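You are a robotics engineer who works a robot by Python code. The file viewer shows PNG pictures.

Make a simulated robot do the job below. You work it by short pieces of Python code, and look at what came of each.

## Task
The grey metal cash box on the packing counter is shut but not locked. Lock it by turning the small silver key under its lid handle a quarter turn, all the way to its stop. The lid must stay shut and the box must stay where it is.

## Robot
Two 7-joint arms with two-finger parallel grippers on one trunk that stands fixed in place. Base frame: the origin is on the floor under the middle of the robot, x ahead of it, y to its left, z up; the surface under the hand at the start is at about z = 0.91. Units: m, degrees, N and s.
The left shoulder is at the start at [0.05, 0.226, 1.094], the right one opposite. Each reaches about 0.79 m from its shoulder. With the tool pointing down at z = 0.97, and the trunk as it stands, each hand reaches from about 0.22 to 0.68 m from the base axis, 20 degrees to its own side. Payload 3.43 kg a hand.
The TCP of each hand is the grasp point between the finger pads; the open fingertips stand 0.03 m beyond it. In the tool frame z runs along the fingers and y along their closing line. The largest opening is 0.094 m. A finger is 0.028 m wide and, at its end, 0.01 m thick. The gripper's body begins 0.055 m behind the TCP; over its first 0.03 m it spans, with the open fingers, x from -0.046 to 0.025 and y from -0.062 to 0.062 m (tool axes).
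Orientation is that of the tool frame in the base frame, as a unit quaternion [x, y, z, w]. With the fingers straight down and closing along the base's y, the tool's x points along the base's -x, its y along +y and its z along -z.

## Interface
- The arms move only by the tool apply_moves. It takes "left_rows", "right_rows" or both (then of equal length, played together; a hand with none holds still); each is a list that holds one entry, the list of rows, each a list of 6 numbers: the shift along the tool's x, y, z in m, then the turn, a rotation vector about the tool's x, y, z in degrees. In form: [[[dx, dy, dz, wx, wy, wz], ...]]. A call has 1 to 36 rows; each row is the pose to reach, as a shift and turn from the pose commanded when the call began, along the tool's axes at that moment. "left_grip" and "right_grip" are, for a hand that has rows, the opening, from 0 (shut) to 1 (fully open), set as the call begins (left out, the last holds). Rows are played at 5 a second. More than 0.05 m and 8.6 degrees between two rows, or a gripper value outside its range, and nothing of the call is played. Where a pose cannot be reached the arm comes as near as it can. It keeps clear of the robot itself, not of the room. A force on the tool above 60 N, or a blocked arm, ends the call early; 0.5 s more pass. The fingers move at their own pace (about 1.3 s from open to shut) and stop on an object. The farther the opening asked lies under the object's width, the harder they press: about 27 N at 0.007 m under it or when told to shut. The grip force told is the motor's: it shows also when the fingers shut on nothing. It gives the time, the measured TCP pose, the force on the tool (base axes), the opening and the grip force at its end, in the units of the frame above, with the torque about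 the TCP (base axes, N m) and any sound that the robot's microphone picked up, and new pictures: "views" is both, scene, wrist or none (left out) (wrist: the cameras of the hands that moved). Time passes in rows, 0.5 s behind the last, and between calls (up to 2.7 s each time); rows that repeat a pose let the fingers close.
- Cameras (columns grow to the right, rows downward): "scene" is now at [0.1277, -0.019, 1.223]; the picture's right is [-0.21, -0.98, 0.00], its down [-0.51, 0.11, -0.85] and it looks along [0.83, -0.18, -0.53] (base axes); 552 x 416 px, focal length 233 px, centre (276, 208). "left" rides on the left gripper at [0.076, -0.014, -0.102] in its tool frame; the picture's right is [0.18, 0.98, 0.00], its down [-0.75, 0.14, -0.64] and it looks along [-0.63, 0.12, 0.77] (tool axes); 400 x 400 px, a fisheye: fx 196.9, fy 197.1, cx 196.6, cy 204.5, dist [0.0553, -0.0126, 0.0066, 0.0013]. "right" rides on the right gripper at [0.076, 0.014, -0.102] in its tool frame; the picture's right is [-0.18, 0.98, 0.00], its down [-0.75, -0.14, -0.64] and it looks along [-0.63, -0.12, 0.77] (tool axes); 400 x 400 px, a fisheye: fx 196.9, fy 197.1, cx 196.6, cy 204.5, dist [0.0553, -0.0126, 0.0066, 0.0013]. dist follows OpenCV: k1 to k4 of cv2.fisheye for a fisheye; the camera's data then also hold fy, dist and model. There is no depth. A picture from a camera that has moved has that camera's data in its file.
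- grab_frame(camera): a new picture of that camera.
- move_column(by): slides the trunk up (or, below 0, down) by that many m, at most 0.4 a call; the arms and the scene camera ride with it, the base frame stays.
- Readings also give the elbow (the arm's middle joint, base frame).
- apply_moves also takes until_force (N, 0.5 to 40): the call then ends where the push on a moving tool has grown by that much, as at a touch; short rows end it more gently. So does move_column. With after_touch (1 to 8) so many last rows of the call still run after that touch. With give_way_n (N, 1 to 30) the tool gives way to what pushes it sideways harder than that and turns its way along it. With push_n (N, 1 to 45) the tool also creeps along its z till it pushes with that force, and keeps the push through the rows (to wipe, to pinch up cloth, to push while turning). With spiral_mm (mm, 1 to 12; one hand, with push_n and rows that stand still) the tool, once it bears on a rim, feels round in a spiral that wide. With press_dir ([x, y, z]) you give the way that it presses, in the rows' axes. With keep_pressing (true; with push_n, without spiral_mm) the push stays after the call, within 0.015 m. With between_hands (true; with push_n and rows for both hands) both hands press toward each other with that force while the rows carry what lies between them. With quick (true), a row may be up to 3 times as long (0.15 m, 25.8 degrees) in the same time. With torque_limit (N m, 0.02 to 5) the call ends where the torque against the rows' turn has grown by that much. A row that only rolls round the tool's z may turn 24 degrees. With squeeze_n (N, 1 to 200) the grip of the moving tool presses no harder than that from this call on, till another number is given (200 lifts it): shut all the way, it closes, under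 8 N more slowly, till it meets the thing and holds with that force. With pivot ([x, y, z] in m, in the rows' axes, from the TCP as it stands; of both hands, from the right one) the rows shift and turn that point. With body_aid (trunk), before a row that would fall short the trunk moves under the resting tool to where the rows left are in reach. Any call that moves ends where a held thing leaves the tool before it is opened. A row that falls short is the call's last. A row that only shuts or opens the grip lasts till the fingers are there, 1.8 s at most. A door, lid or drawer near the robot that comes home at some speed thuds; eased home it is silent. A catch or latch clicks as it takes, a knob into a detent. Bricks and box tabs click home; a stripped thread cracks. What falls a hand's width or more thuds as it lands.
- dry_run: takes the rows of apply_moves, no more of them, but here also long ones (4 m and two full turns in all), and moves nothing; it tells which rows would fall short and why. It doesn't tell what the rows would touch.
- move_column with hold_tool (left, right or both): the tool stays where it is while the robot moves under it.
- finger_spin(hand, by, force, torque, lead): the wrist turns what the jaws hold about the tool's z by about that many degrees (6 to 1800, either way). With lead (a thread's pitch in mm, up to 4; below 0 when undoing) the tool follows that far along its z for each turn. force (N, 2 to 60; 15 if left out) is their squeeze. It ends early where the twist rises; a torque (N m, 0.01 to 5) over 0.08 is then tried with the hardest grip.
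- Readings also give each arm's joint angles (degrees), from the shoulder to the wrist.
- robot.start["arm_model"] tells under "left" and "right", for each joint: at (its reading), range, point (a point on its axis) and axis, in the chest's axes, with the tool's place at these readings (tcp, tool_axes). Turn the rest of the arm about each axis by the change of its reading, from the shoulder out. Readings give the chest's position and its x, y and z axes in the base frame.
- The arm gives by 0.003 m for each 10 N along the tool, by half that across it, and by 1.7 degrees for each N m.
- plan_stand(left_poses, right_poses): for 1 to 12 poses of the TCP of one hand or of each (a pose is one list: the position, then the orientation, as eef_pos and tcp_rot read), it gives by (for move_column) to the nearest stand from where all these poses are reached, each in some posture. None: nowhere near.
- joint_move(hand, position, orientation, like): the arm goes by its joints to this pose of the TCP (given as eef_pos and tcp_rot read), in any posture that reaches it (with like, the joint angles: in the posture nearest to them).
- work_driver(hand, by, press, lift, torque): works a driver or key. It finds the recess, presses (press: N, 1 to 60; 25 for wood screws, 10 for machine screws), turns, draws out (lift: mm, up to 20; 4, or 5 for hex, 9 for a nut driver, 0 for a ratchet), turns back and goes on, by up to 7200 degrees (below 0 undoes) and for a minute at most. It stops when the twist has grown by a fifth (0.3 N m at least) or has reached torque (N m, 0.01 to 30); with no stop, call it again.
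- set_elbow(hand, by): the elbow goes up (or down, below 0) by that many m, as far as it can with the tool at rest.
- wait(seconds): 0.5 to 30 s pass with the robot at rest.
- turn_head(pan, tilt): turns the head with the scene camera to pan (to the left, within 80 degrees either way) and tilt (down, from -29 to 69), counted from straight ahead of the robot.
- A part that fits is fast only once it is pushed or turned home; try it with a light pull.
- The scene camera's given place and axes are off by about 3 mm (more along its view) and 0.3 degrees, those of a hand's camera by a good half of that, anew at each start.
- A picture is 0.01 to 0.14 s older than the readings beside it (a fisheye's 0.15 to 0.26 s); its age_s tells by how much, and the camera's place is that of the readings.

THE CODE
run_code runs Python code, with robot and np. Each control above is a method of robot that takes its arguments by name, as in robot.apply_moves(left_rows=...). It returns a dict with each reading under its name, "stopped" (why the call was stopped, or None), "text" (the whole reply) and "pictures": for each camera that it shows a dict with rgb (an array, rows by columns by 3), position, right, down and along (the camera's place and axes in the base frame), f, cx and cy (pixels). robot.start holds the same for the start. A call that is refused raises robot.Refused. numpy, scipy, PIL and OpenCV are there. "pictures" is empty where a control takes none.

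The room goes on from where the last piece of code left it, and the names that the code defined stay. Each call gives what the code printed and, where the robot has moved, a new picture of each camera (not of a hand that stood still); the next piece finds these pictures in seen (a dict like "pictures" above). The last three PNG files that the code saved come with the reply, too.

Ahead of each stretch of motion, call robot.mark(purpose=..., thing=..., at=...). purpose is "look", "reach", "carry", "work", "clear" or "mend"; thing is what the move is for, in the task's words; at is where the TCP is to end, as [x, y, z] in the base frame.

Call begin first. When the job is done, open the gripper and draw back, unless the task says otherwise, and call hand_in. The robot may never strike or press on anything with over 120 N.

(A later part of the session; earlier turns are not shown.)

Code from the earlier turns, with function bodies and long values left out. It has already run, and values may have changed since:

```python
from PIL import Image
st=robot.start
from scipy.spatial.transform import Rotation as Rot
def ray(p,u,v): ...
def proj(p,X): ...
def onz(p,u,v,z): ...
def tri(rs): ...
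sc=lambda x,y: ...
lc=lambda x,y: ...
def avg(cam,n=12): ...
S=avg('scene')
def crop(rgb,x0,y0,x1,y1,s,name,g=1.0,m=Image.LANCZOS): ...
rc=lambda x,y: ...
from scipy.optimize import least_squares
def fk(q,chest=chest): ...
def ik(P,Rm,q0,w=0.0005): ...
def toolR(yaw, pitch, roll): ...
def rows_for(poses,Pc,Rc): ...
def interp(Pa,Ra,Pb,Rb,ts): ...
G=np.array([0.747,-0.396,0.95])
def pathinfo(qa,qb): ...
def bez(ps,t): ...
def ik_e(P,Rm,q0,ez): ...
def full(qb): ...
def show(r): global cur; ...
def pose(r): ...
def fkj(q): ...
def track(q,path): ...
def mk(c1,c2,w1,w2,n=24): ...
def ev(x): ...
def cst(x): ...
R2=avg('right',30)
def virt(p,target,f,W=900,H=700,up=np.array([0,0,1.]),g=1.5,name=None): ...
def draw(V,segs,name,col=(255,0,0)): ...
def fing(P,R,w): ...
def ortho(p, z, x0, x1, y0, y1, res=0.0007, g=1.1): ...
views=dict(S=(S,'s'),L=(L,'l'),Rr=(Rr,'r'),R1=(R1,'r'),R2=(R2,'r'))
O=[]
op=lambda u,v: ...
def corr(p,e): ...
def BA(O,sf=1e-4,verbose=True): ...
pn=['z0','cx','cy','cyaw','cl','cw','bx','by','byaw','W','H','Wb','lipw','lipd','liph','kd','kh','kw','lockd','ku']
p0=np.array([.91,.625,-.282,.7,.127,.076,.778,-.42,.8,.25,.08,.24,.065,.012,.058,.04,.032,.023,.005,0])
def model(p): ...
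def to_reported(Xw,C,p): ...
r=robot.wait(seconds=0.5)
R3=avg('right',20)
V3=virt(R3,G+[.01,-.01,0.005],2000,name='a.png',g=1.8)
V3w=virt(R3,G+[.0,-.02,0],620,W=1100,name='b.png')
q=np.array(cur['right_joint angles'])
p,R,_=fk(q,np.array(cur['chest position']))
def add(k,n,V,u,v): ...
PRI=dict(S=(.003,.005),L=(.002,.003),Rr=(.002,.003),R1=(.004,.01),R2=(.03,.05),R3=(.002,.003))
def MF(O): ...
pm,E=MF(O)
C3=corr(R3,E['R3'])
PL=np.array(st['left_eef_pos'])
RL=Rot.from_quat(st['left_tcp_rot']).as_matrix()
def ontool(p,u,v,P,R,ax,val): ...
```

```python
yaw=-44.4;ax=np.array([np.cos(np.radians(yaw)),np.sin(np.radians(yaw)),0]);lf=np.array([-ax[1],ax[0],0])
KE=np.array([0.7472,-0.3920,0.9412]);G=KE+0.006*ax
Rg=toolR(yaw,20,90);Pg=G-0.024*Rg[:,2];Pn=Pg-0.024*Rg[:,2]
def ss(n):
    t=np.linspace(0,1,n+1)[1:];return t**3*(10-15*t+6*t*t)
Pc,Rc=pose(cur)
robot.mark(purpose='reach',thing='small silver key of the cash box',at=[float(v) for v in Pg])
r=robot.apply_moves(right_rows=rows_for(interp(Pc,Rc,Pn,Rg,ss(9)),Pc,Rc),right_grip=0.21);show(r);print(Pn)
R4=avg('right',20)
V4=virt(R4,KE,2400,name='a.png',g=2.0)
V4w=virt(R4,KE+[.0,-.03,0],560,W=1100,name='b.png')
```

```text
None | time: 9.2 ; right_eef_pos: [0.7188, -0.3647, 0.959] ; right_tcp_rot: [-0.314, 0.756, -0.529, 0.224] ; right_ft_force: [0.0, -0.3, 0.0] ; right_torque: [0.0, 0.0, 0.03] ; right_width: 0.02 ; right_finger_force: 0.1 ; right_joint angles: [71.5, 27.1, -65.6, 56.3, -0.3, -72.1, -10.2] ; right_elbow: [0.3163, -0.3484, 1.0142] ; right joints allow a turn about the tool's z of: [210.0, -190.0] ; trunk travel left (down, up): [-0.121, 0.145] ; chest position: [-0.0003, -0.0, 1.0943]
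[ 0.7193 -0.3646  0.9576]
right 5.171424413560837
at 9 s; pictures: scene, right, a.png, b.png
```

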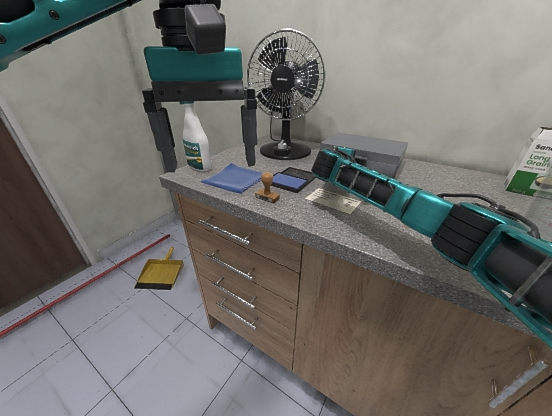

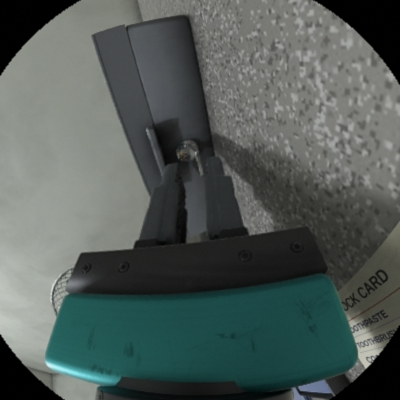

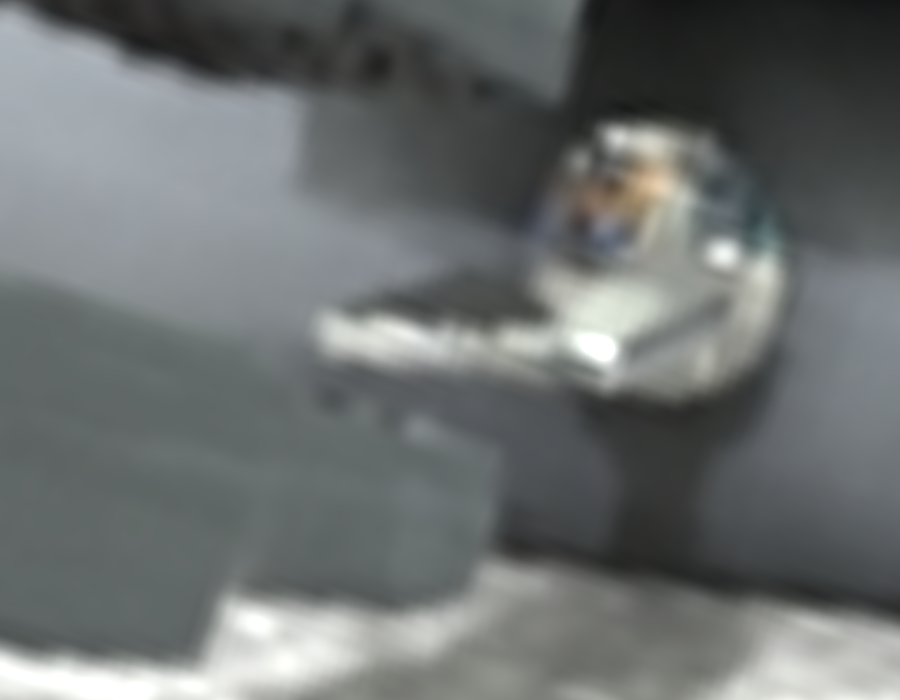

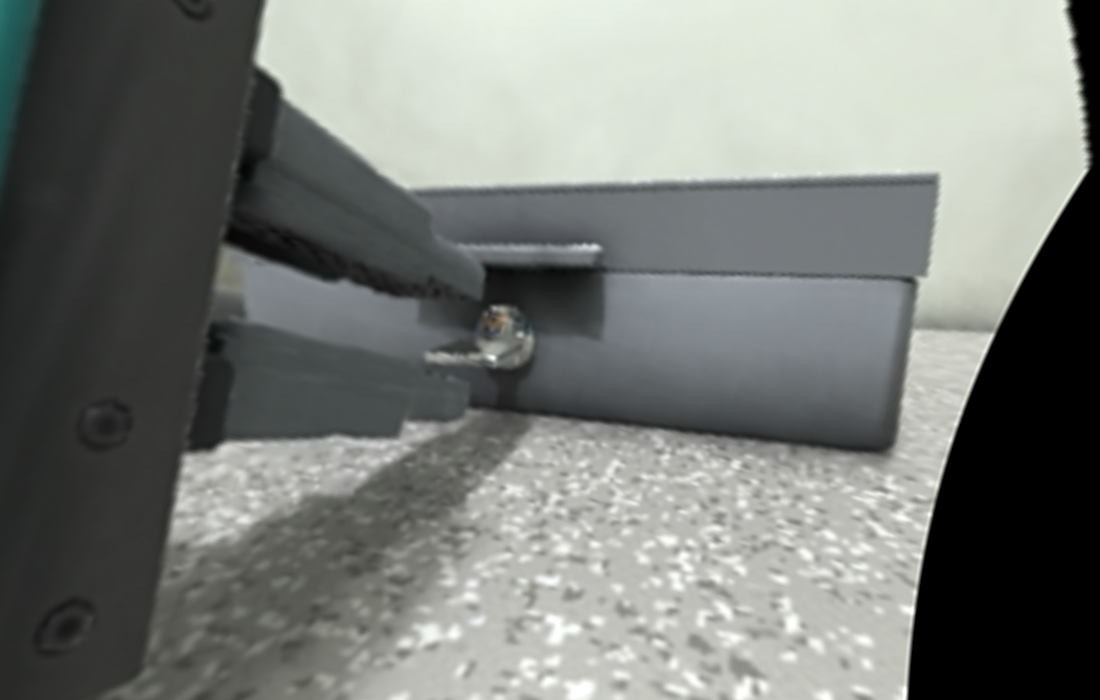

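```python
views['R4']=(R4,'r');PRI['R4']=(.002,.003)
for k,V,u,v in [('keyend',V4,460,346),('keyL',V4,313,333),('keyR',V4,618,360),('lock',V4,655,260),('lipR',V4w,596,262),('TR',V4w,940,175),('BR',V4w,890,453)]:add(k,'R4',V,u,v)
pm,E=MF(O);C4=corr(R4,E['R4'])
Pc,Rc=pose(cur)
print('cam in tool',Rc.T@(R4['position']-Pc), 'prev',0)
for k in('keyend','keyL','keyR','lock'):v=model(pm)[k];print(k,v,to_reported(v,C4,R4),Rc.T@(to_reported(v,C4,R4)-Pc))
print('bow back left',onz(V4,480,262,.943),'front left',onz(V4,315,313,.943),'back right',onz(V4,725,290,.943),'front right',onz(V4,620,340,.943))
Z=np.array([0,0,1.])
bow=[[KE+a*lf*.012+b*ax*.02+c*Z*.0016 for a,b,c in [(1,0,1),(1,1,1),(-1,1,1),(-1,0,1),(1,0,1),(1,0,-1),(-1,0,-1),(-1,1,-1)]]]
Vf=virt(R4,KE,1800,g=2.2);draw(Vf,fing(Pc,Rc,cur['right_width'])+bow,'a.png')
```

```text
cost 36.54764213559457 {'z0': 0.9129, 'cx': 0.6208, 'cy': -0.2807, 'cyaw': 0.7137, 'cl': 0.1258, 'cw': 0.075, 'bx': 0.775, 'by': -0.4198, 'byaw': 0.7938, 'W': 0.2468, 'H': 0.0784, 'Wb': 0.2417, 'lipw': 0.0678, 'lipd': 0.0134, 'liph': 0.0559, 'kd': 0.0389, 'kh': 0.0289, 'kw': 0.0238, 'lockd': 0.005, 'ku': -0.0002}
S [ 0.0002  0.0001 -0.0006] [-0.0664  0.3002  0.1731] rms 0.27999999999999997
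L [-0.0003 -0.0003 -0.0004] [-0.0148  0.1068  0.032 ] rms 0.2
Rr [-0.0014  0.0014 -0.001 ] [0.0344 0.0887 0.0577] rms 0.18000000000000002
R1 [-0.0009  0.0003  0.0028] [ 0.3446  0.4109 -0.3764] rms 0.336
R2 [-0.0068  0.0014  0.0078] [ 1.4563  0.8786 -1.7222] rms 0.42000000000000004
R3 [ 0.0006 -0.0007  0.0008] [ 0.0967 -0.0093 -0.0634] rms 0.4
R4 [ 0.001  -0.0003  0.    ] [ 0.2016 -0.0996 -0.0322] rms 0.284
cam in tool [ 0.0771  0.0153 -0.1021] prev 0
keyend [ 0.7471 -0.3926  0.9419] [ 0.7461 -0.3923  0.9418] [0.0006 0.003  0.0424]
keyL [ 0.7555 -0.3841  0.9419] [ 0.7544 -0.3839  0.9417] [-0.0113  0.0031  0.0424]
keyR [ 0.7388 -0.4011  0.9419] [ 0.7377 -0.4008  0.9418] [0.0125 0.0029 0.0423]
lock [ 0.7713 -0.4164  0.9419] [ 0.7702 -0.4161  0.9418] [ 0.0005 -0.0086  0.0742]
bow back left [ 0.768  -0.4003  0.943 ] front left [ 0.7533 -0.3839  0.943 ] back right [ 0.7529 -0.4146  0.943 ] front right [ 0.7395 -0.4016  0.943 ]
at 9 s; pictures: a.png
```

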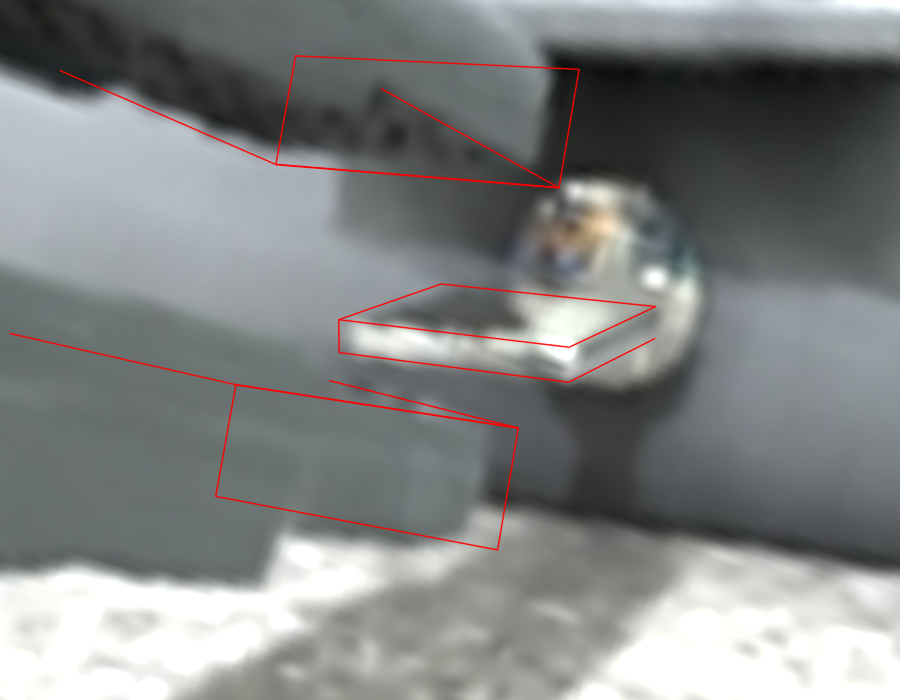

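```python
KE=np.array([0.7468,-0.3924,0.9412]);G=KE+0.0065*ax;ZT=0.0235
Pg=G-ZT*Rg[:,2]
robot.mark(purpose='reach',thing='small silver key of the cash box',at=[float(v) for v in Pg])
r=robot.apply_moves(right_rows=rows_for(interp(Pn,Rg,Pg,Rg,[.15,.35,.55,.75,.9,1]),Pn,Rg),until_force=3);show(r);print(Pg)
if not r['stopped']:
    r=robot.apply_moves(right_rows=[[[0]*6]],right_grip=0,squeeze_n=14);show(r)
R5=avg('right',20)
V5=virt(R5,KE,1800,name='a.png',g=2.0)
V5w=virt(R5,KE+[.0,-.03,0],560,W=1100,name='b.png')
```

```text
None | time: 10.8 ; right_eef_pos: [0.7361, -0.3817, 0.9493] ; right_tcp_rot: [-0.314, 0.756, -0.529, 0.224] ; right_ft_force: [0.4, 0.0, -0.4] ; right_torque: [0.02, -0.01, -0.01] ; right_width: 0.02 ; right_finger_force: 0.0 ; right_joint angles: [72.6, 24.2, -65.6, 46.6, -0.7, -65.4, -10.4] ; right_elbow: [0.324, -0.3312, 1.0139] ; right joints allow a turn about the tool's z of: [210.0, -180.0] ; trunk travel left (down, up): [-0.121, 0.145] ; chest position: [-0.0003, -0.0, 1.0942]
[ 0.7357 -0.3815  0.9492]
None | time: 12.3 ; right_eef_pos: [0.7359, -0.3831, 0.9482] ; right_tcp_rot: [-0.315, 0.755, -0.53, 0.223] ; right_ft_force: [-1.3, 0.5, 0.6] ; right_mean force: [-0.41, 0.83, -0.16] ; right_torque: [-0.01, -0.01, 0.0] ; right_width: 0.0063 ; right_finger_force: 13.6 ; right_joint angles: [72.5, 24.3, -65.7, 46.8, -0.8, -65.5, -10.4] ; right_elbow: [0.3233, -0.3363, 1.0143] ; right joints allow a turn about the tool's z of: [210.0, -180.0] ; trunk travel left (down, up): [-0.121, 0.145] ; chest position: [0.0, -0.0001, 1.0942]
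right 5.499756403190505
at 12 s; pictures: scene, right, a.png, b.png
```

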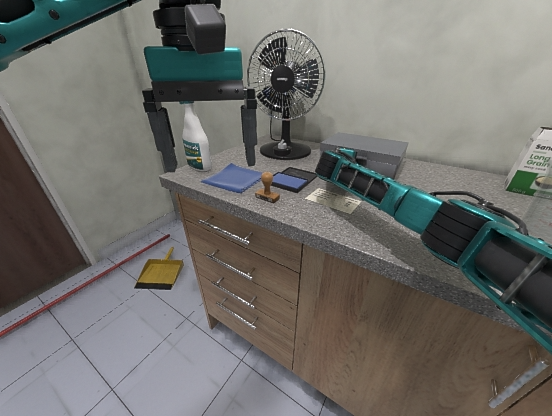

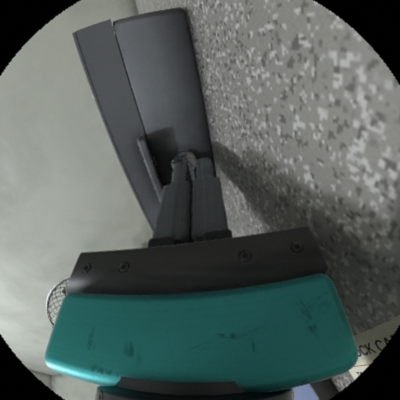

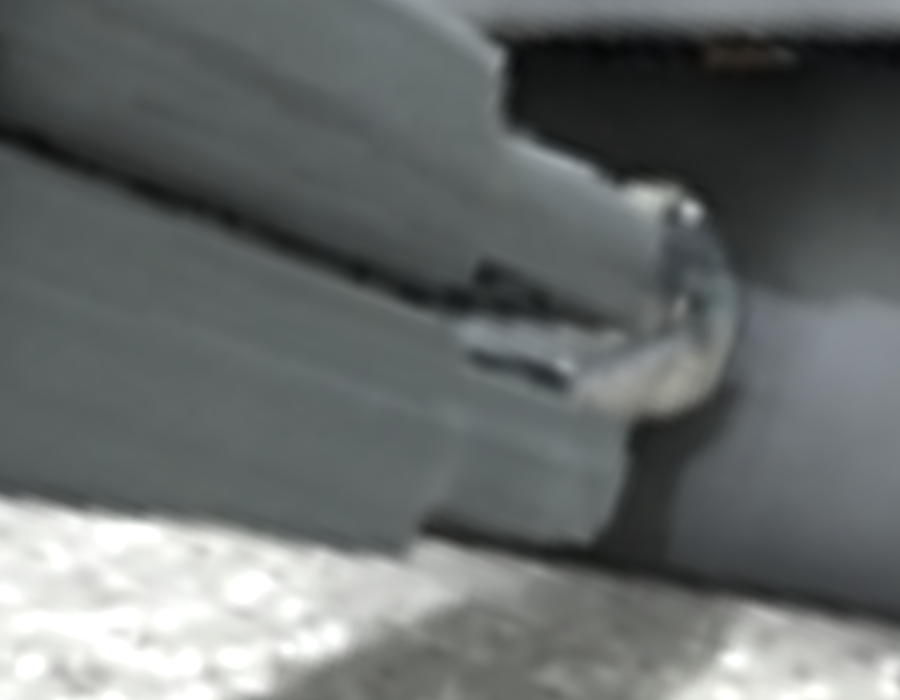

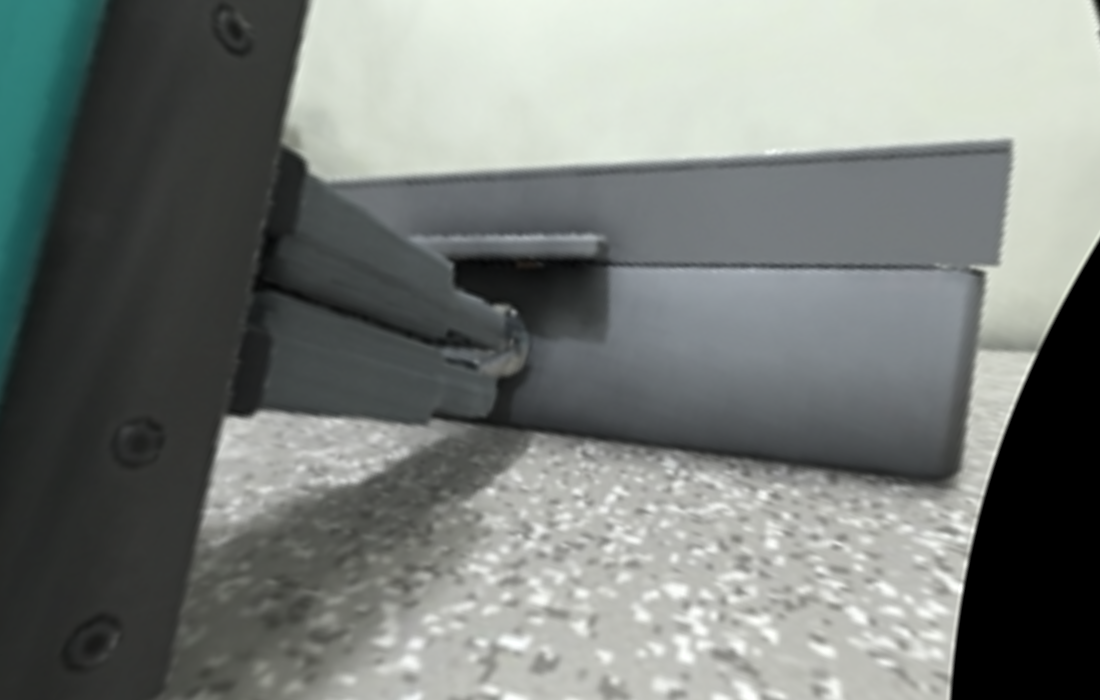

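```python
HP=np.array([(sx*.025,sy*.048,z) for sx in(1,-1) for sy in(1,-1) for z in(-.055,-.105)]+[(-.048,sy*.025,z) for sy in(1,-1) for z in(-.07,-.12)]+[(x,y,z) for y in(0,.032) for x,z in((.089,-.096),(.106,-.115))]+[(sx*.014,sy*.014,.03) for sx in(1,-1) for sy in(1,-1)])
def clear(P,R): return (P+HP@R.T)[:,2].min()-0.9125
def kp(a):
    pit=20+(13*np.sin(np.radians(min(a,90)))) if a>0 else 20+2*np.sin(np.radians(min(-a*3,90)))
    R=toolR(yaw,pit,90+a);return G-ZT*R[:,2],R
print([(a,round(clear(*kp(a)),4)) for a in range(-105,106,15)])
for d in(1,-1):print(robot.dry_run(right_rows=rows_for([kp(d*a) for a in range(5,106,5)],Pg,Rg))['text'])
def state(r):
    P,R=pose(r);z=R[:,2];pit=-np.degrees(np.arcsin(z[2]));yw=np.degrees(np.arctan2(z[1],z[0]))
    ro=Rot.from_matrix(toolR(yw,pit,90).T@R).as_rotvec(degrees=True)[2]
    F=np.array(r['right_ft_force']);T=np.array(r['right_torque'])-np.cross(ZT*z,F)
    print('yaw %.1f pitch %.1f turn %.1f'%(yw,pit,ro),'dG(ax,left,up)',np.array([ax,lf,Z])@(P+ZT*z-G),'F',np.array([ax,lf,Z])@F,'T',np.array([ax,lf,Z])@T,'w',r['right_width']);return ro
robot.mark(purpose='work',thing='small silver key of the cash box',at=[float(v) for v in kp(90)[0]])
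r=robot.apply_moves(right_rows=rows_for([kp(a) for a in(2,4,6,8,10,12,14)],Pg,Rg),torque_limit=0.13);show(r);state(r)
R6=avg('right',20)
V6=virt(R6,KE,1800,name='a.png',g=2.0)
```

```text
[(-105, np.float64(0.0104)), (-90, np.float64(0.0133)), (-75, np.float64(0.0104)), (-60, np.float64(0.0085)), (-45, np.float64(0.0079)), (-30, np.float64(0.008)), (-15, np.float64(0.0082)), (0, np.float64(0.0104)), (15, np.float64(0.0104)), (30, np.float64(0.0087)), (45, np.float64(0.0082)), (60, np.float64(0.0084)), (75, np.float64(0.01)), (90, np.float64(0.0134)), (105, np.float64(0.0108))]
every row is in reach
every row is in reach
stopped in row 2 (right hand): the torque grew by the amount asked; the commanded pose is now the measured one | time: 13.1 ; right_eef_pos: [0.7359, -0.3831, 0.9482] ; right_tcp_rot: [-0.314, 0.755, -0.531, 0.224] ; right_ft_force: [-0.7, 0.6, 0.1] ; right_torque: [-0.11, 0.03, 0.0] ; right_width: 0.0063 ; right_finger_force: 13.5 ; right_joint angles: [72.4, 24.2, -65.5, 46.8, -0.9, -65.4, -10.3] ; right_elbow: [0.3235, -0.3337, 1.0142] ; right joints allow a turn about the tool's z of: [210.0, -180.0] ; trunk travel left (down, up): [-0.121, 0.146] ; chest position: [0.0, -0.0001, 1.0943] ; stopped in row 2 (right hand): the torque grew by the amount asked; the commanded pose is now the measured one
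yaw -44.5 pitch 19.6 turn 0.3 dG(ax,left,up) [ 0.0013 -0.001  -0.0009] F [-0.9199 -0.0611  0.1   ] T [-0.0991 -0.0606  0.0014] w 0.0063
right 5.247381707668838
at 13 s; pictures: scene, a.png
```

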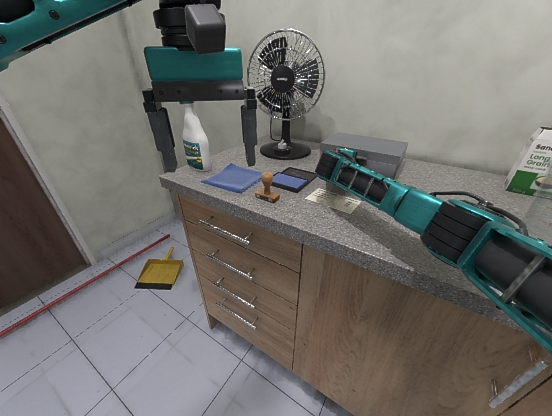

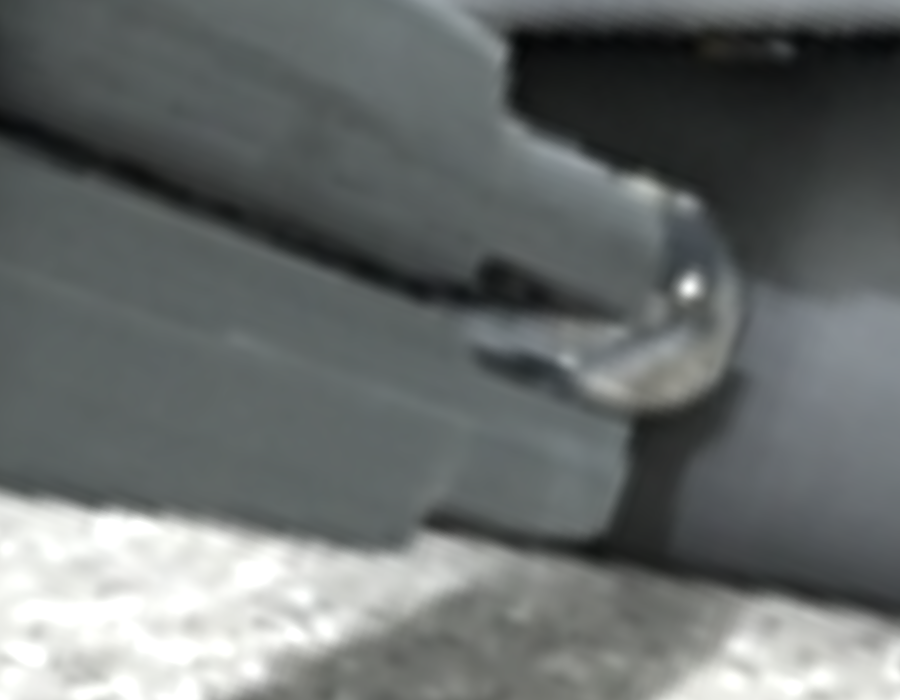

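```python
Pc,Rc=pose(cur);G0=G.copy();G=(Pc+ZT*Rc[:,2]+G0)/2
robot.mark(purpose='work',thing='small silver key of the cash box',at=[float(v) for v in kp(-90)[0]])
r=robot.apply_moves(right_rows=rows_for([kp(-a) for a in(2,4,7,10,13,16,19,22,25)],Pc,Rc),torque_limit=0.28);show(r);state(r)
R6=avg('right',20)
V6=virt(R6,KE,1800,name='a.png',g=2.0)
V6w=virt(R6,KE+[.0,-.03,0],560,W=1100,name='b.png')
```

```text
None | time: 15.2 ; right_eef_pos: [0.7359, -0.3816, 0.949] ; right_tcp_rot: [-0.479, 0.677, -0.549, 0.1] ; right_ft_force: [-2.7, 1.4, 0.1] ; right_torque: [0.03, -0.02, -0.02] ; right_width: 0.006 ; right_finger_force: 13.4 ; right_joint angles: [74.8, 25.0, -69.7, 46.9, 5.2, -65.8, -35.9] ; right_elbow: [0.3263, -0.3377, 1.0244] ; right joints allow a turn about the tool's z of: [230.0, -150.0] ; trunk travel left (down, up): [-0.121, 0.146] ; chest position: [-0.0001, -0.0001, 1.0942]
yaw -44.4 pitch 22.1 turn -25.0 dG(ax,left,up) [-0.0007  0.0006 -0.0006] F [-2.9086 -0.8888  0.1   ] T [ 0.0433 -0.0169 -0.0007] w 0.006
right 4.350364045386873
at 15 s; pictures: scene, right, a.png, b.png
```

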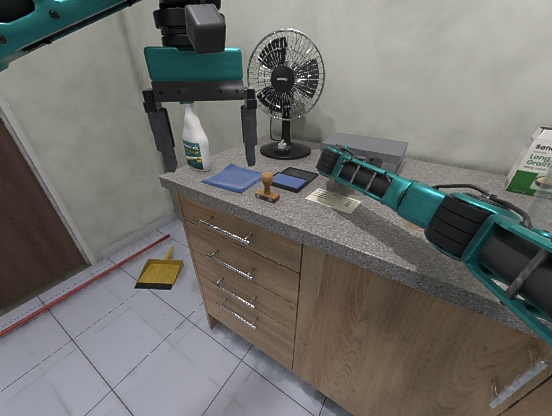

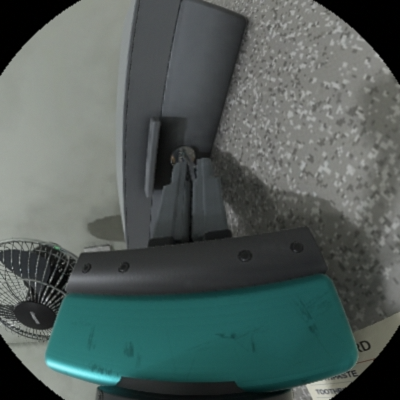

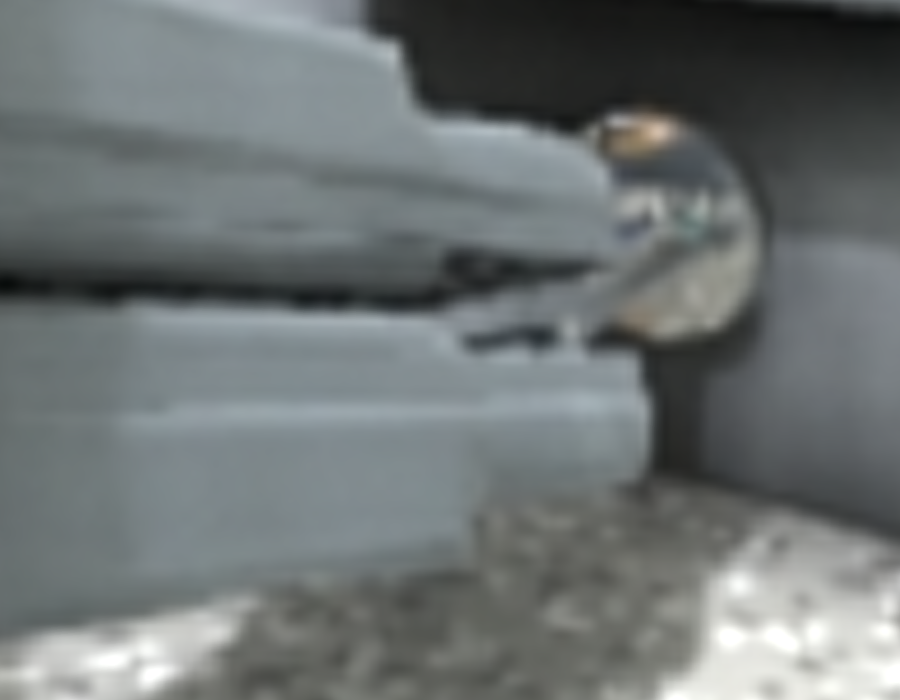

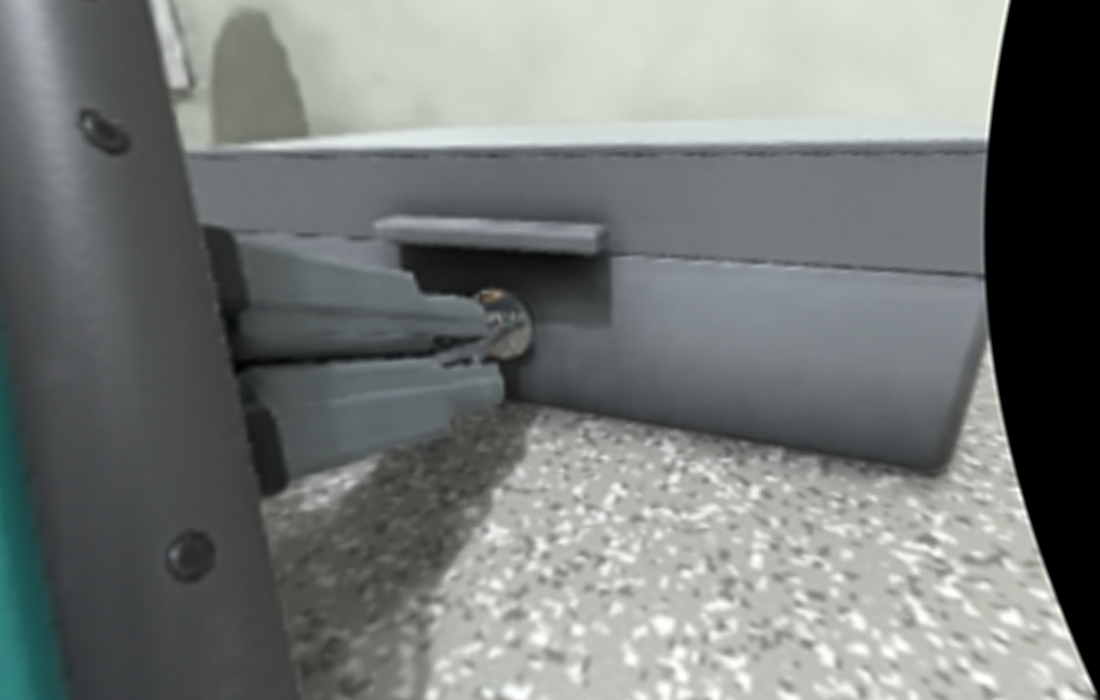

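```python
Pb,Rb=kp(-25)
def kp2(a):
    P,R=kp(a);return P-ax*0.0015*min(1,(-a-25)/40),R
angs=list(range(29,80,5))+[83,86,88,90,92,94,96,98,100]
r=robot.apply_moves(right_rows=rows_for([kp2(-a) for a in angs],Pb,Rb),torque_limit=0.18);show(r);state(r)
R7=avg('right',20)
V7=virt(R7,KE,1800,name='a.png',g=2.0)
V7w=virt(R7,KE,500,W=1100,name='b.png')
```

```text
stopped in row 17 (right hand): the torque grew by the amount asked; the commanded pose is now the measured one | time: 19.0 ; right_eef_pos: [0.7334, -0.3795, 0.9521] ; right_tcp_rot: [0.768, -0.313, 0.518, 0.212] ; right_ft_force: [0.6, -0.6, 2.9] ; right_torque: [0.04, -0.2, -0.18] ; right_width: 0.0028 ; right_finger_force: 11.7 ; right_joint angles: [80.0, 26.0, -82.9, 46.8, 14.0, -65.3, -95.8] ; right_elbow: [0.3261, -0.3403, 1.0437] ; right joints allow a turn about the tool's z of: [300.0, -90.0] ; trunk travel left (down, up): [-0.121, 0.146] ; chest position: [-0.0007, 0.0002, 1.0944] ; stopped in row 17 (right hand): the torque grew by the amount asked; the commanded pose is now the measured one
yaw -44.4 pitch 22.0 turn -90.1 dG(ax,left,up) [-0.004   0.0003  0.0026] F [ 0.8485 -0.0089  2.9   ] T [ 0.1686 -0.0442 -0.1798] w 0.0028
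right 3.655480091836878
at 19 s; pictures: scene, right, a.png, b.png
```

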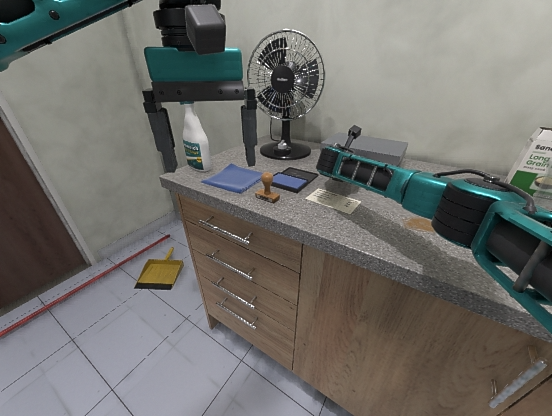

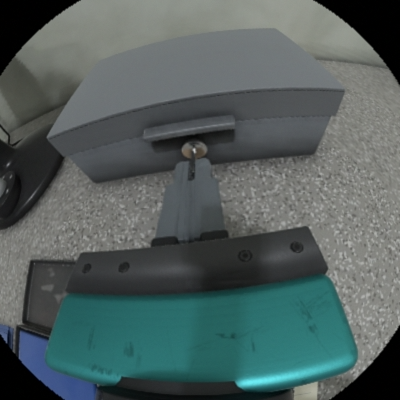

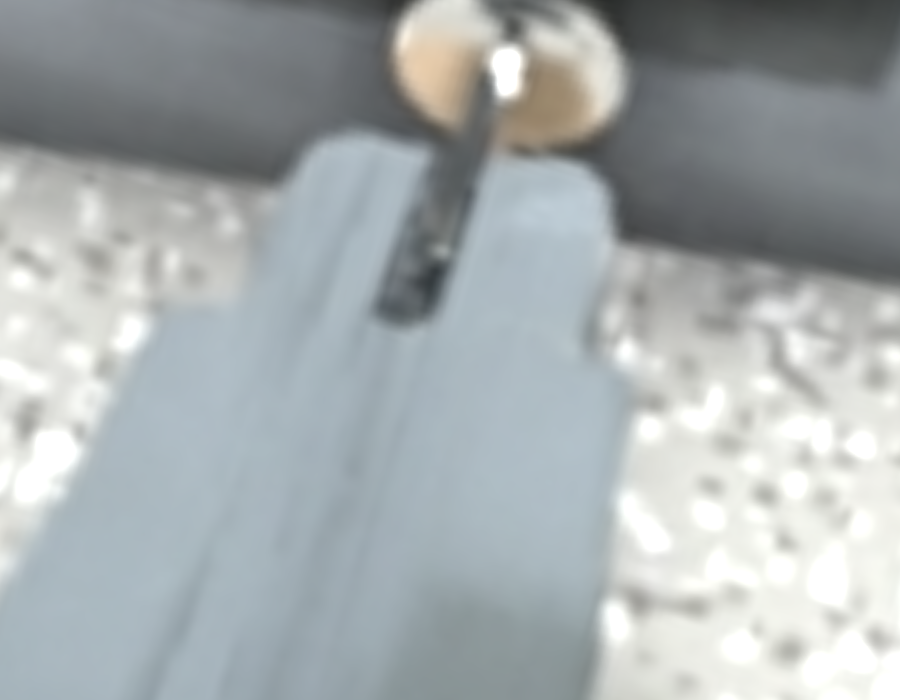

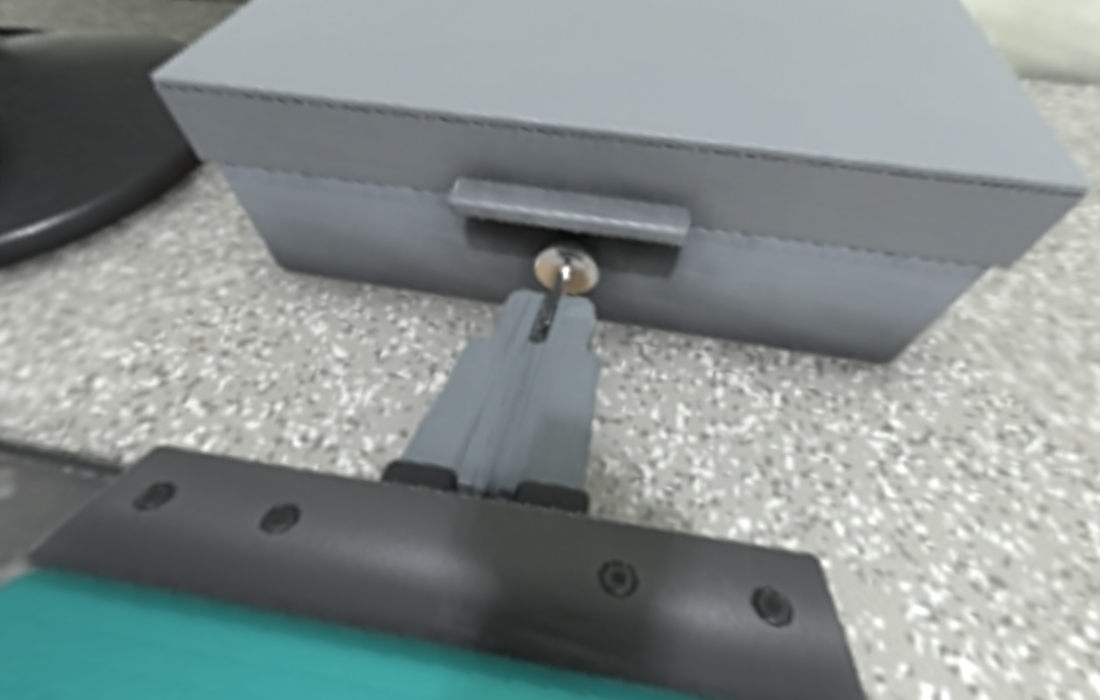

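```python
Pc,Rc=pose(cur);Pe=Pc-0.08*Rc[:,2]+[0,0,0.025]
robot.mark(purpose='clear',thing='small silver key of the cash box',at=[float(v) for v in Pe])
r=robot.apply_moves(right_rows=[[[0]*6]],right_grip=0.4,squeeze_n=200);show(r)
assert r['right_width']>0.02
path=[(bez([Pc,Pc-0.05*Rc[:,2],Pe],t),Rc) for t in ss(10)]
r=robot.apply_moves(right_rows=rows_for(path,Pc,Rc),right_grip=1.0);show(r)
R8=avg('right',20)
V8=virt(R8,KE+.02*ax,2400,name='a.png',g=1.7)
m=model(pm)
bowv=[[KE+a*Z*.012+b*ax*.021+c*lf*.0015 for a,b,c in [(1,0,1),(1,1,1),(1,1,-1),(1,0,-1),(1,0,1),(-1,0,1),(-1,0,-1),(1,0,-1)]]]
V8w=virt(R8,KE+.02*ax,750,W=1100,g=1.4);draw(V8w,[[m['TL'],m['TR'],m['BR']],[m['lipL'],m['lipR']]],'b.png');draw(V8,bowv,'c.png')
```

```text
None | time: 20.0 ; right_eef_pos: [0.7349, -0.3797, 0.9484] ; right_tcp_rot: [0.771, -0.311, 0.514, 0.212] ; right_ft_force: [-0.6, 0.3, -0.2] ; right_mean force: [0.07, 0.2, 0.77] ; right_torque: [0.03, -0.02, 0.0] ; right_width: 0.0374 ; right_finger_force: 0.0 ; right_joint angles: [80.0, 26.1, -82.9, 46.9, 14.5, -65.3, -96.4] ; right_elbow: [0.3228, -0.3413, 1.0474] ; right joints allow a turn about the tool's z of: [300.0, -90.0] ; trunk travel left (down, up): [-0.121, 0.146] ; chest position: [-0.0003, -0.0, 1.0942]
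None | time: 23.1 ; right_eef_pos: [0.6811, -0.3292, 1.0052] ; right_tcp_rot: [0.771, -0.311, 0.514, 0.211] ; right_ft_force: [0.9, 0.0, -0.3] ; right_torque: [0.02, 0.02, 0.0] ; right_width: 0.0936 ; right_finger_force: 0.1 ; right_joint angles: [83.0, 32.8, -81.0, 72.1, 15.8, -84.7, -96.0] ; right_elbow: [0.3114, -0.3717, 1.065] ; right joints allow a turn about the tool's z of: [320.0, -90.0] ; trunk travel left (down, up): [-0.121, 0.146] ; chest position: [-0.0003, -0.0, 1.0942]
right 5.219202105113344
at 23 s; pictures: scene, right, a.png, b.png, c.png
```

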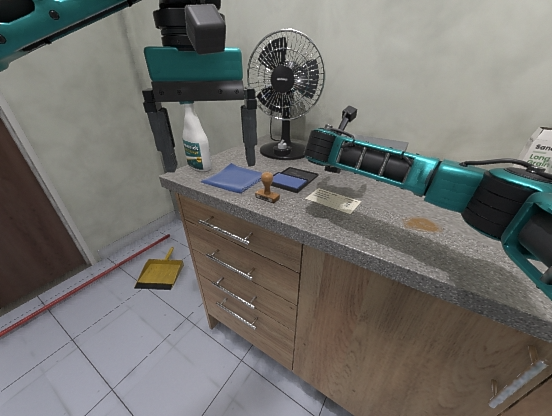

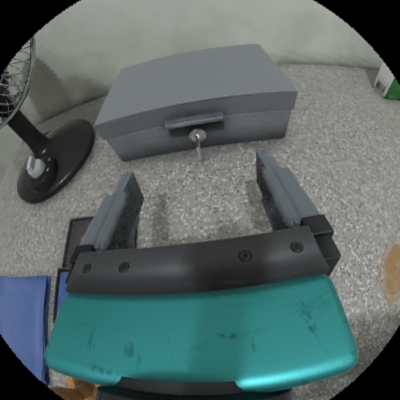

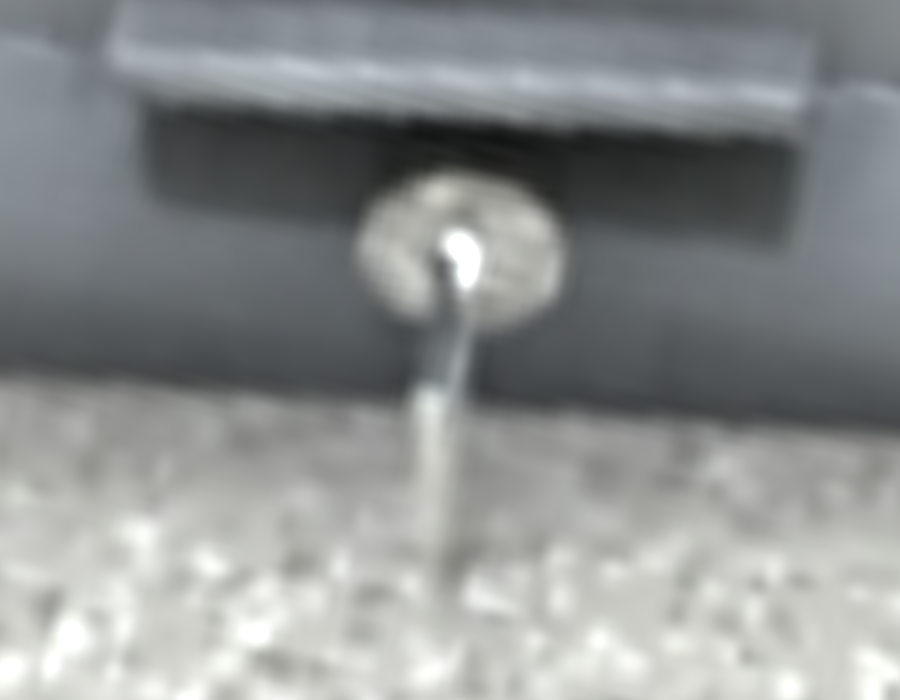

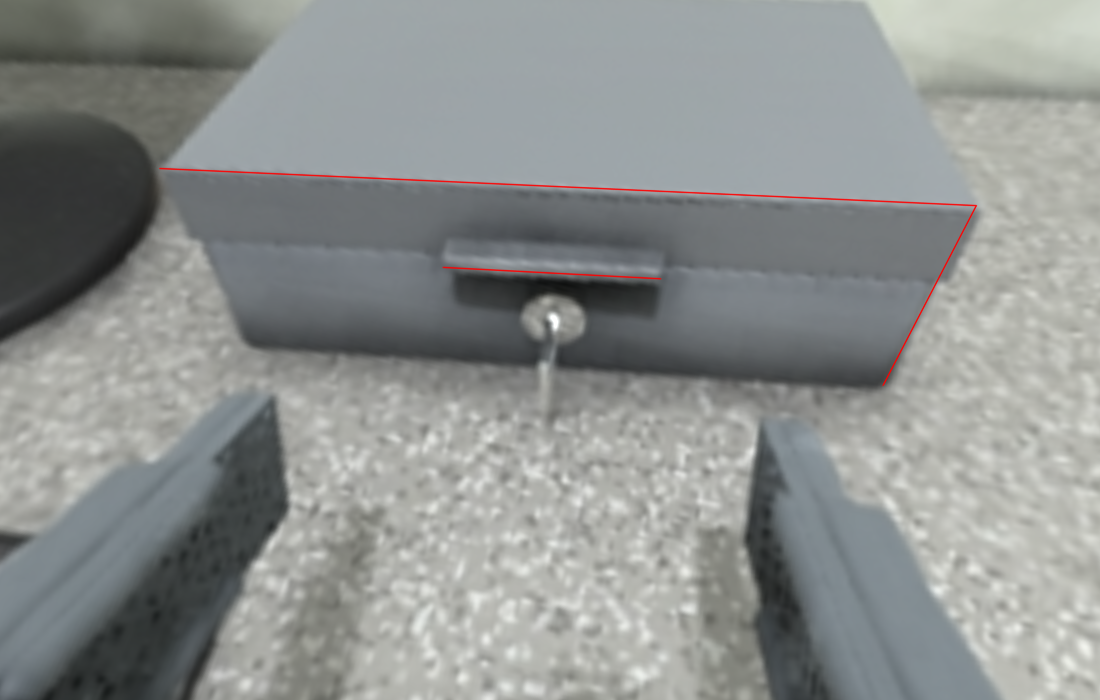

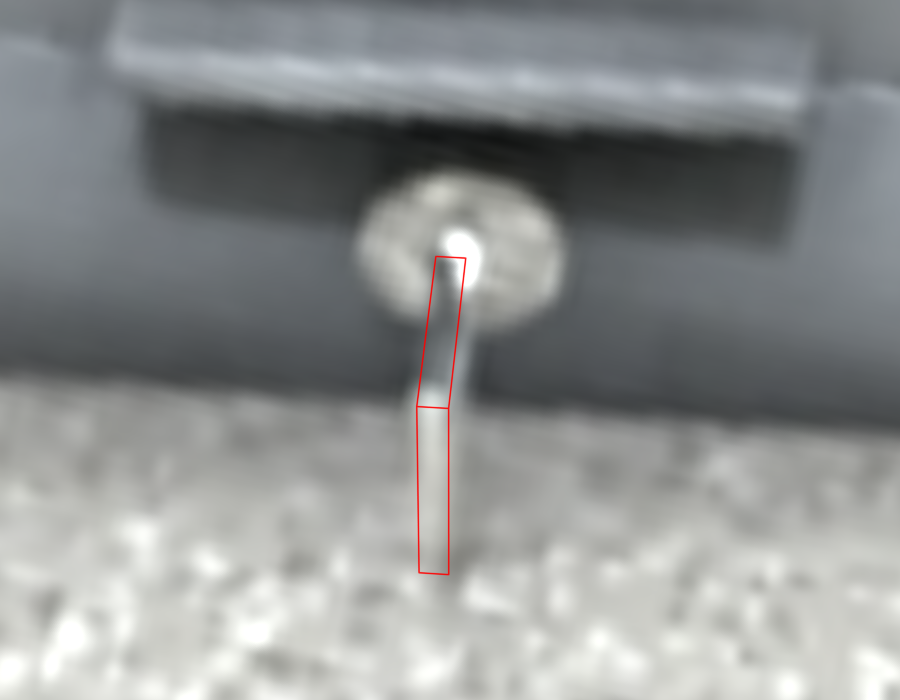

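Request:
hand_in()

```text
Handed in.
```

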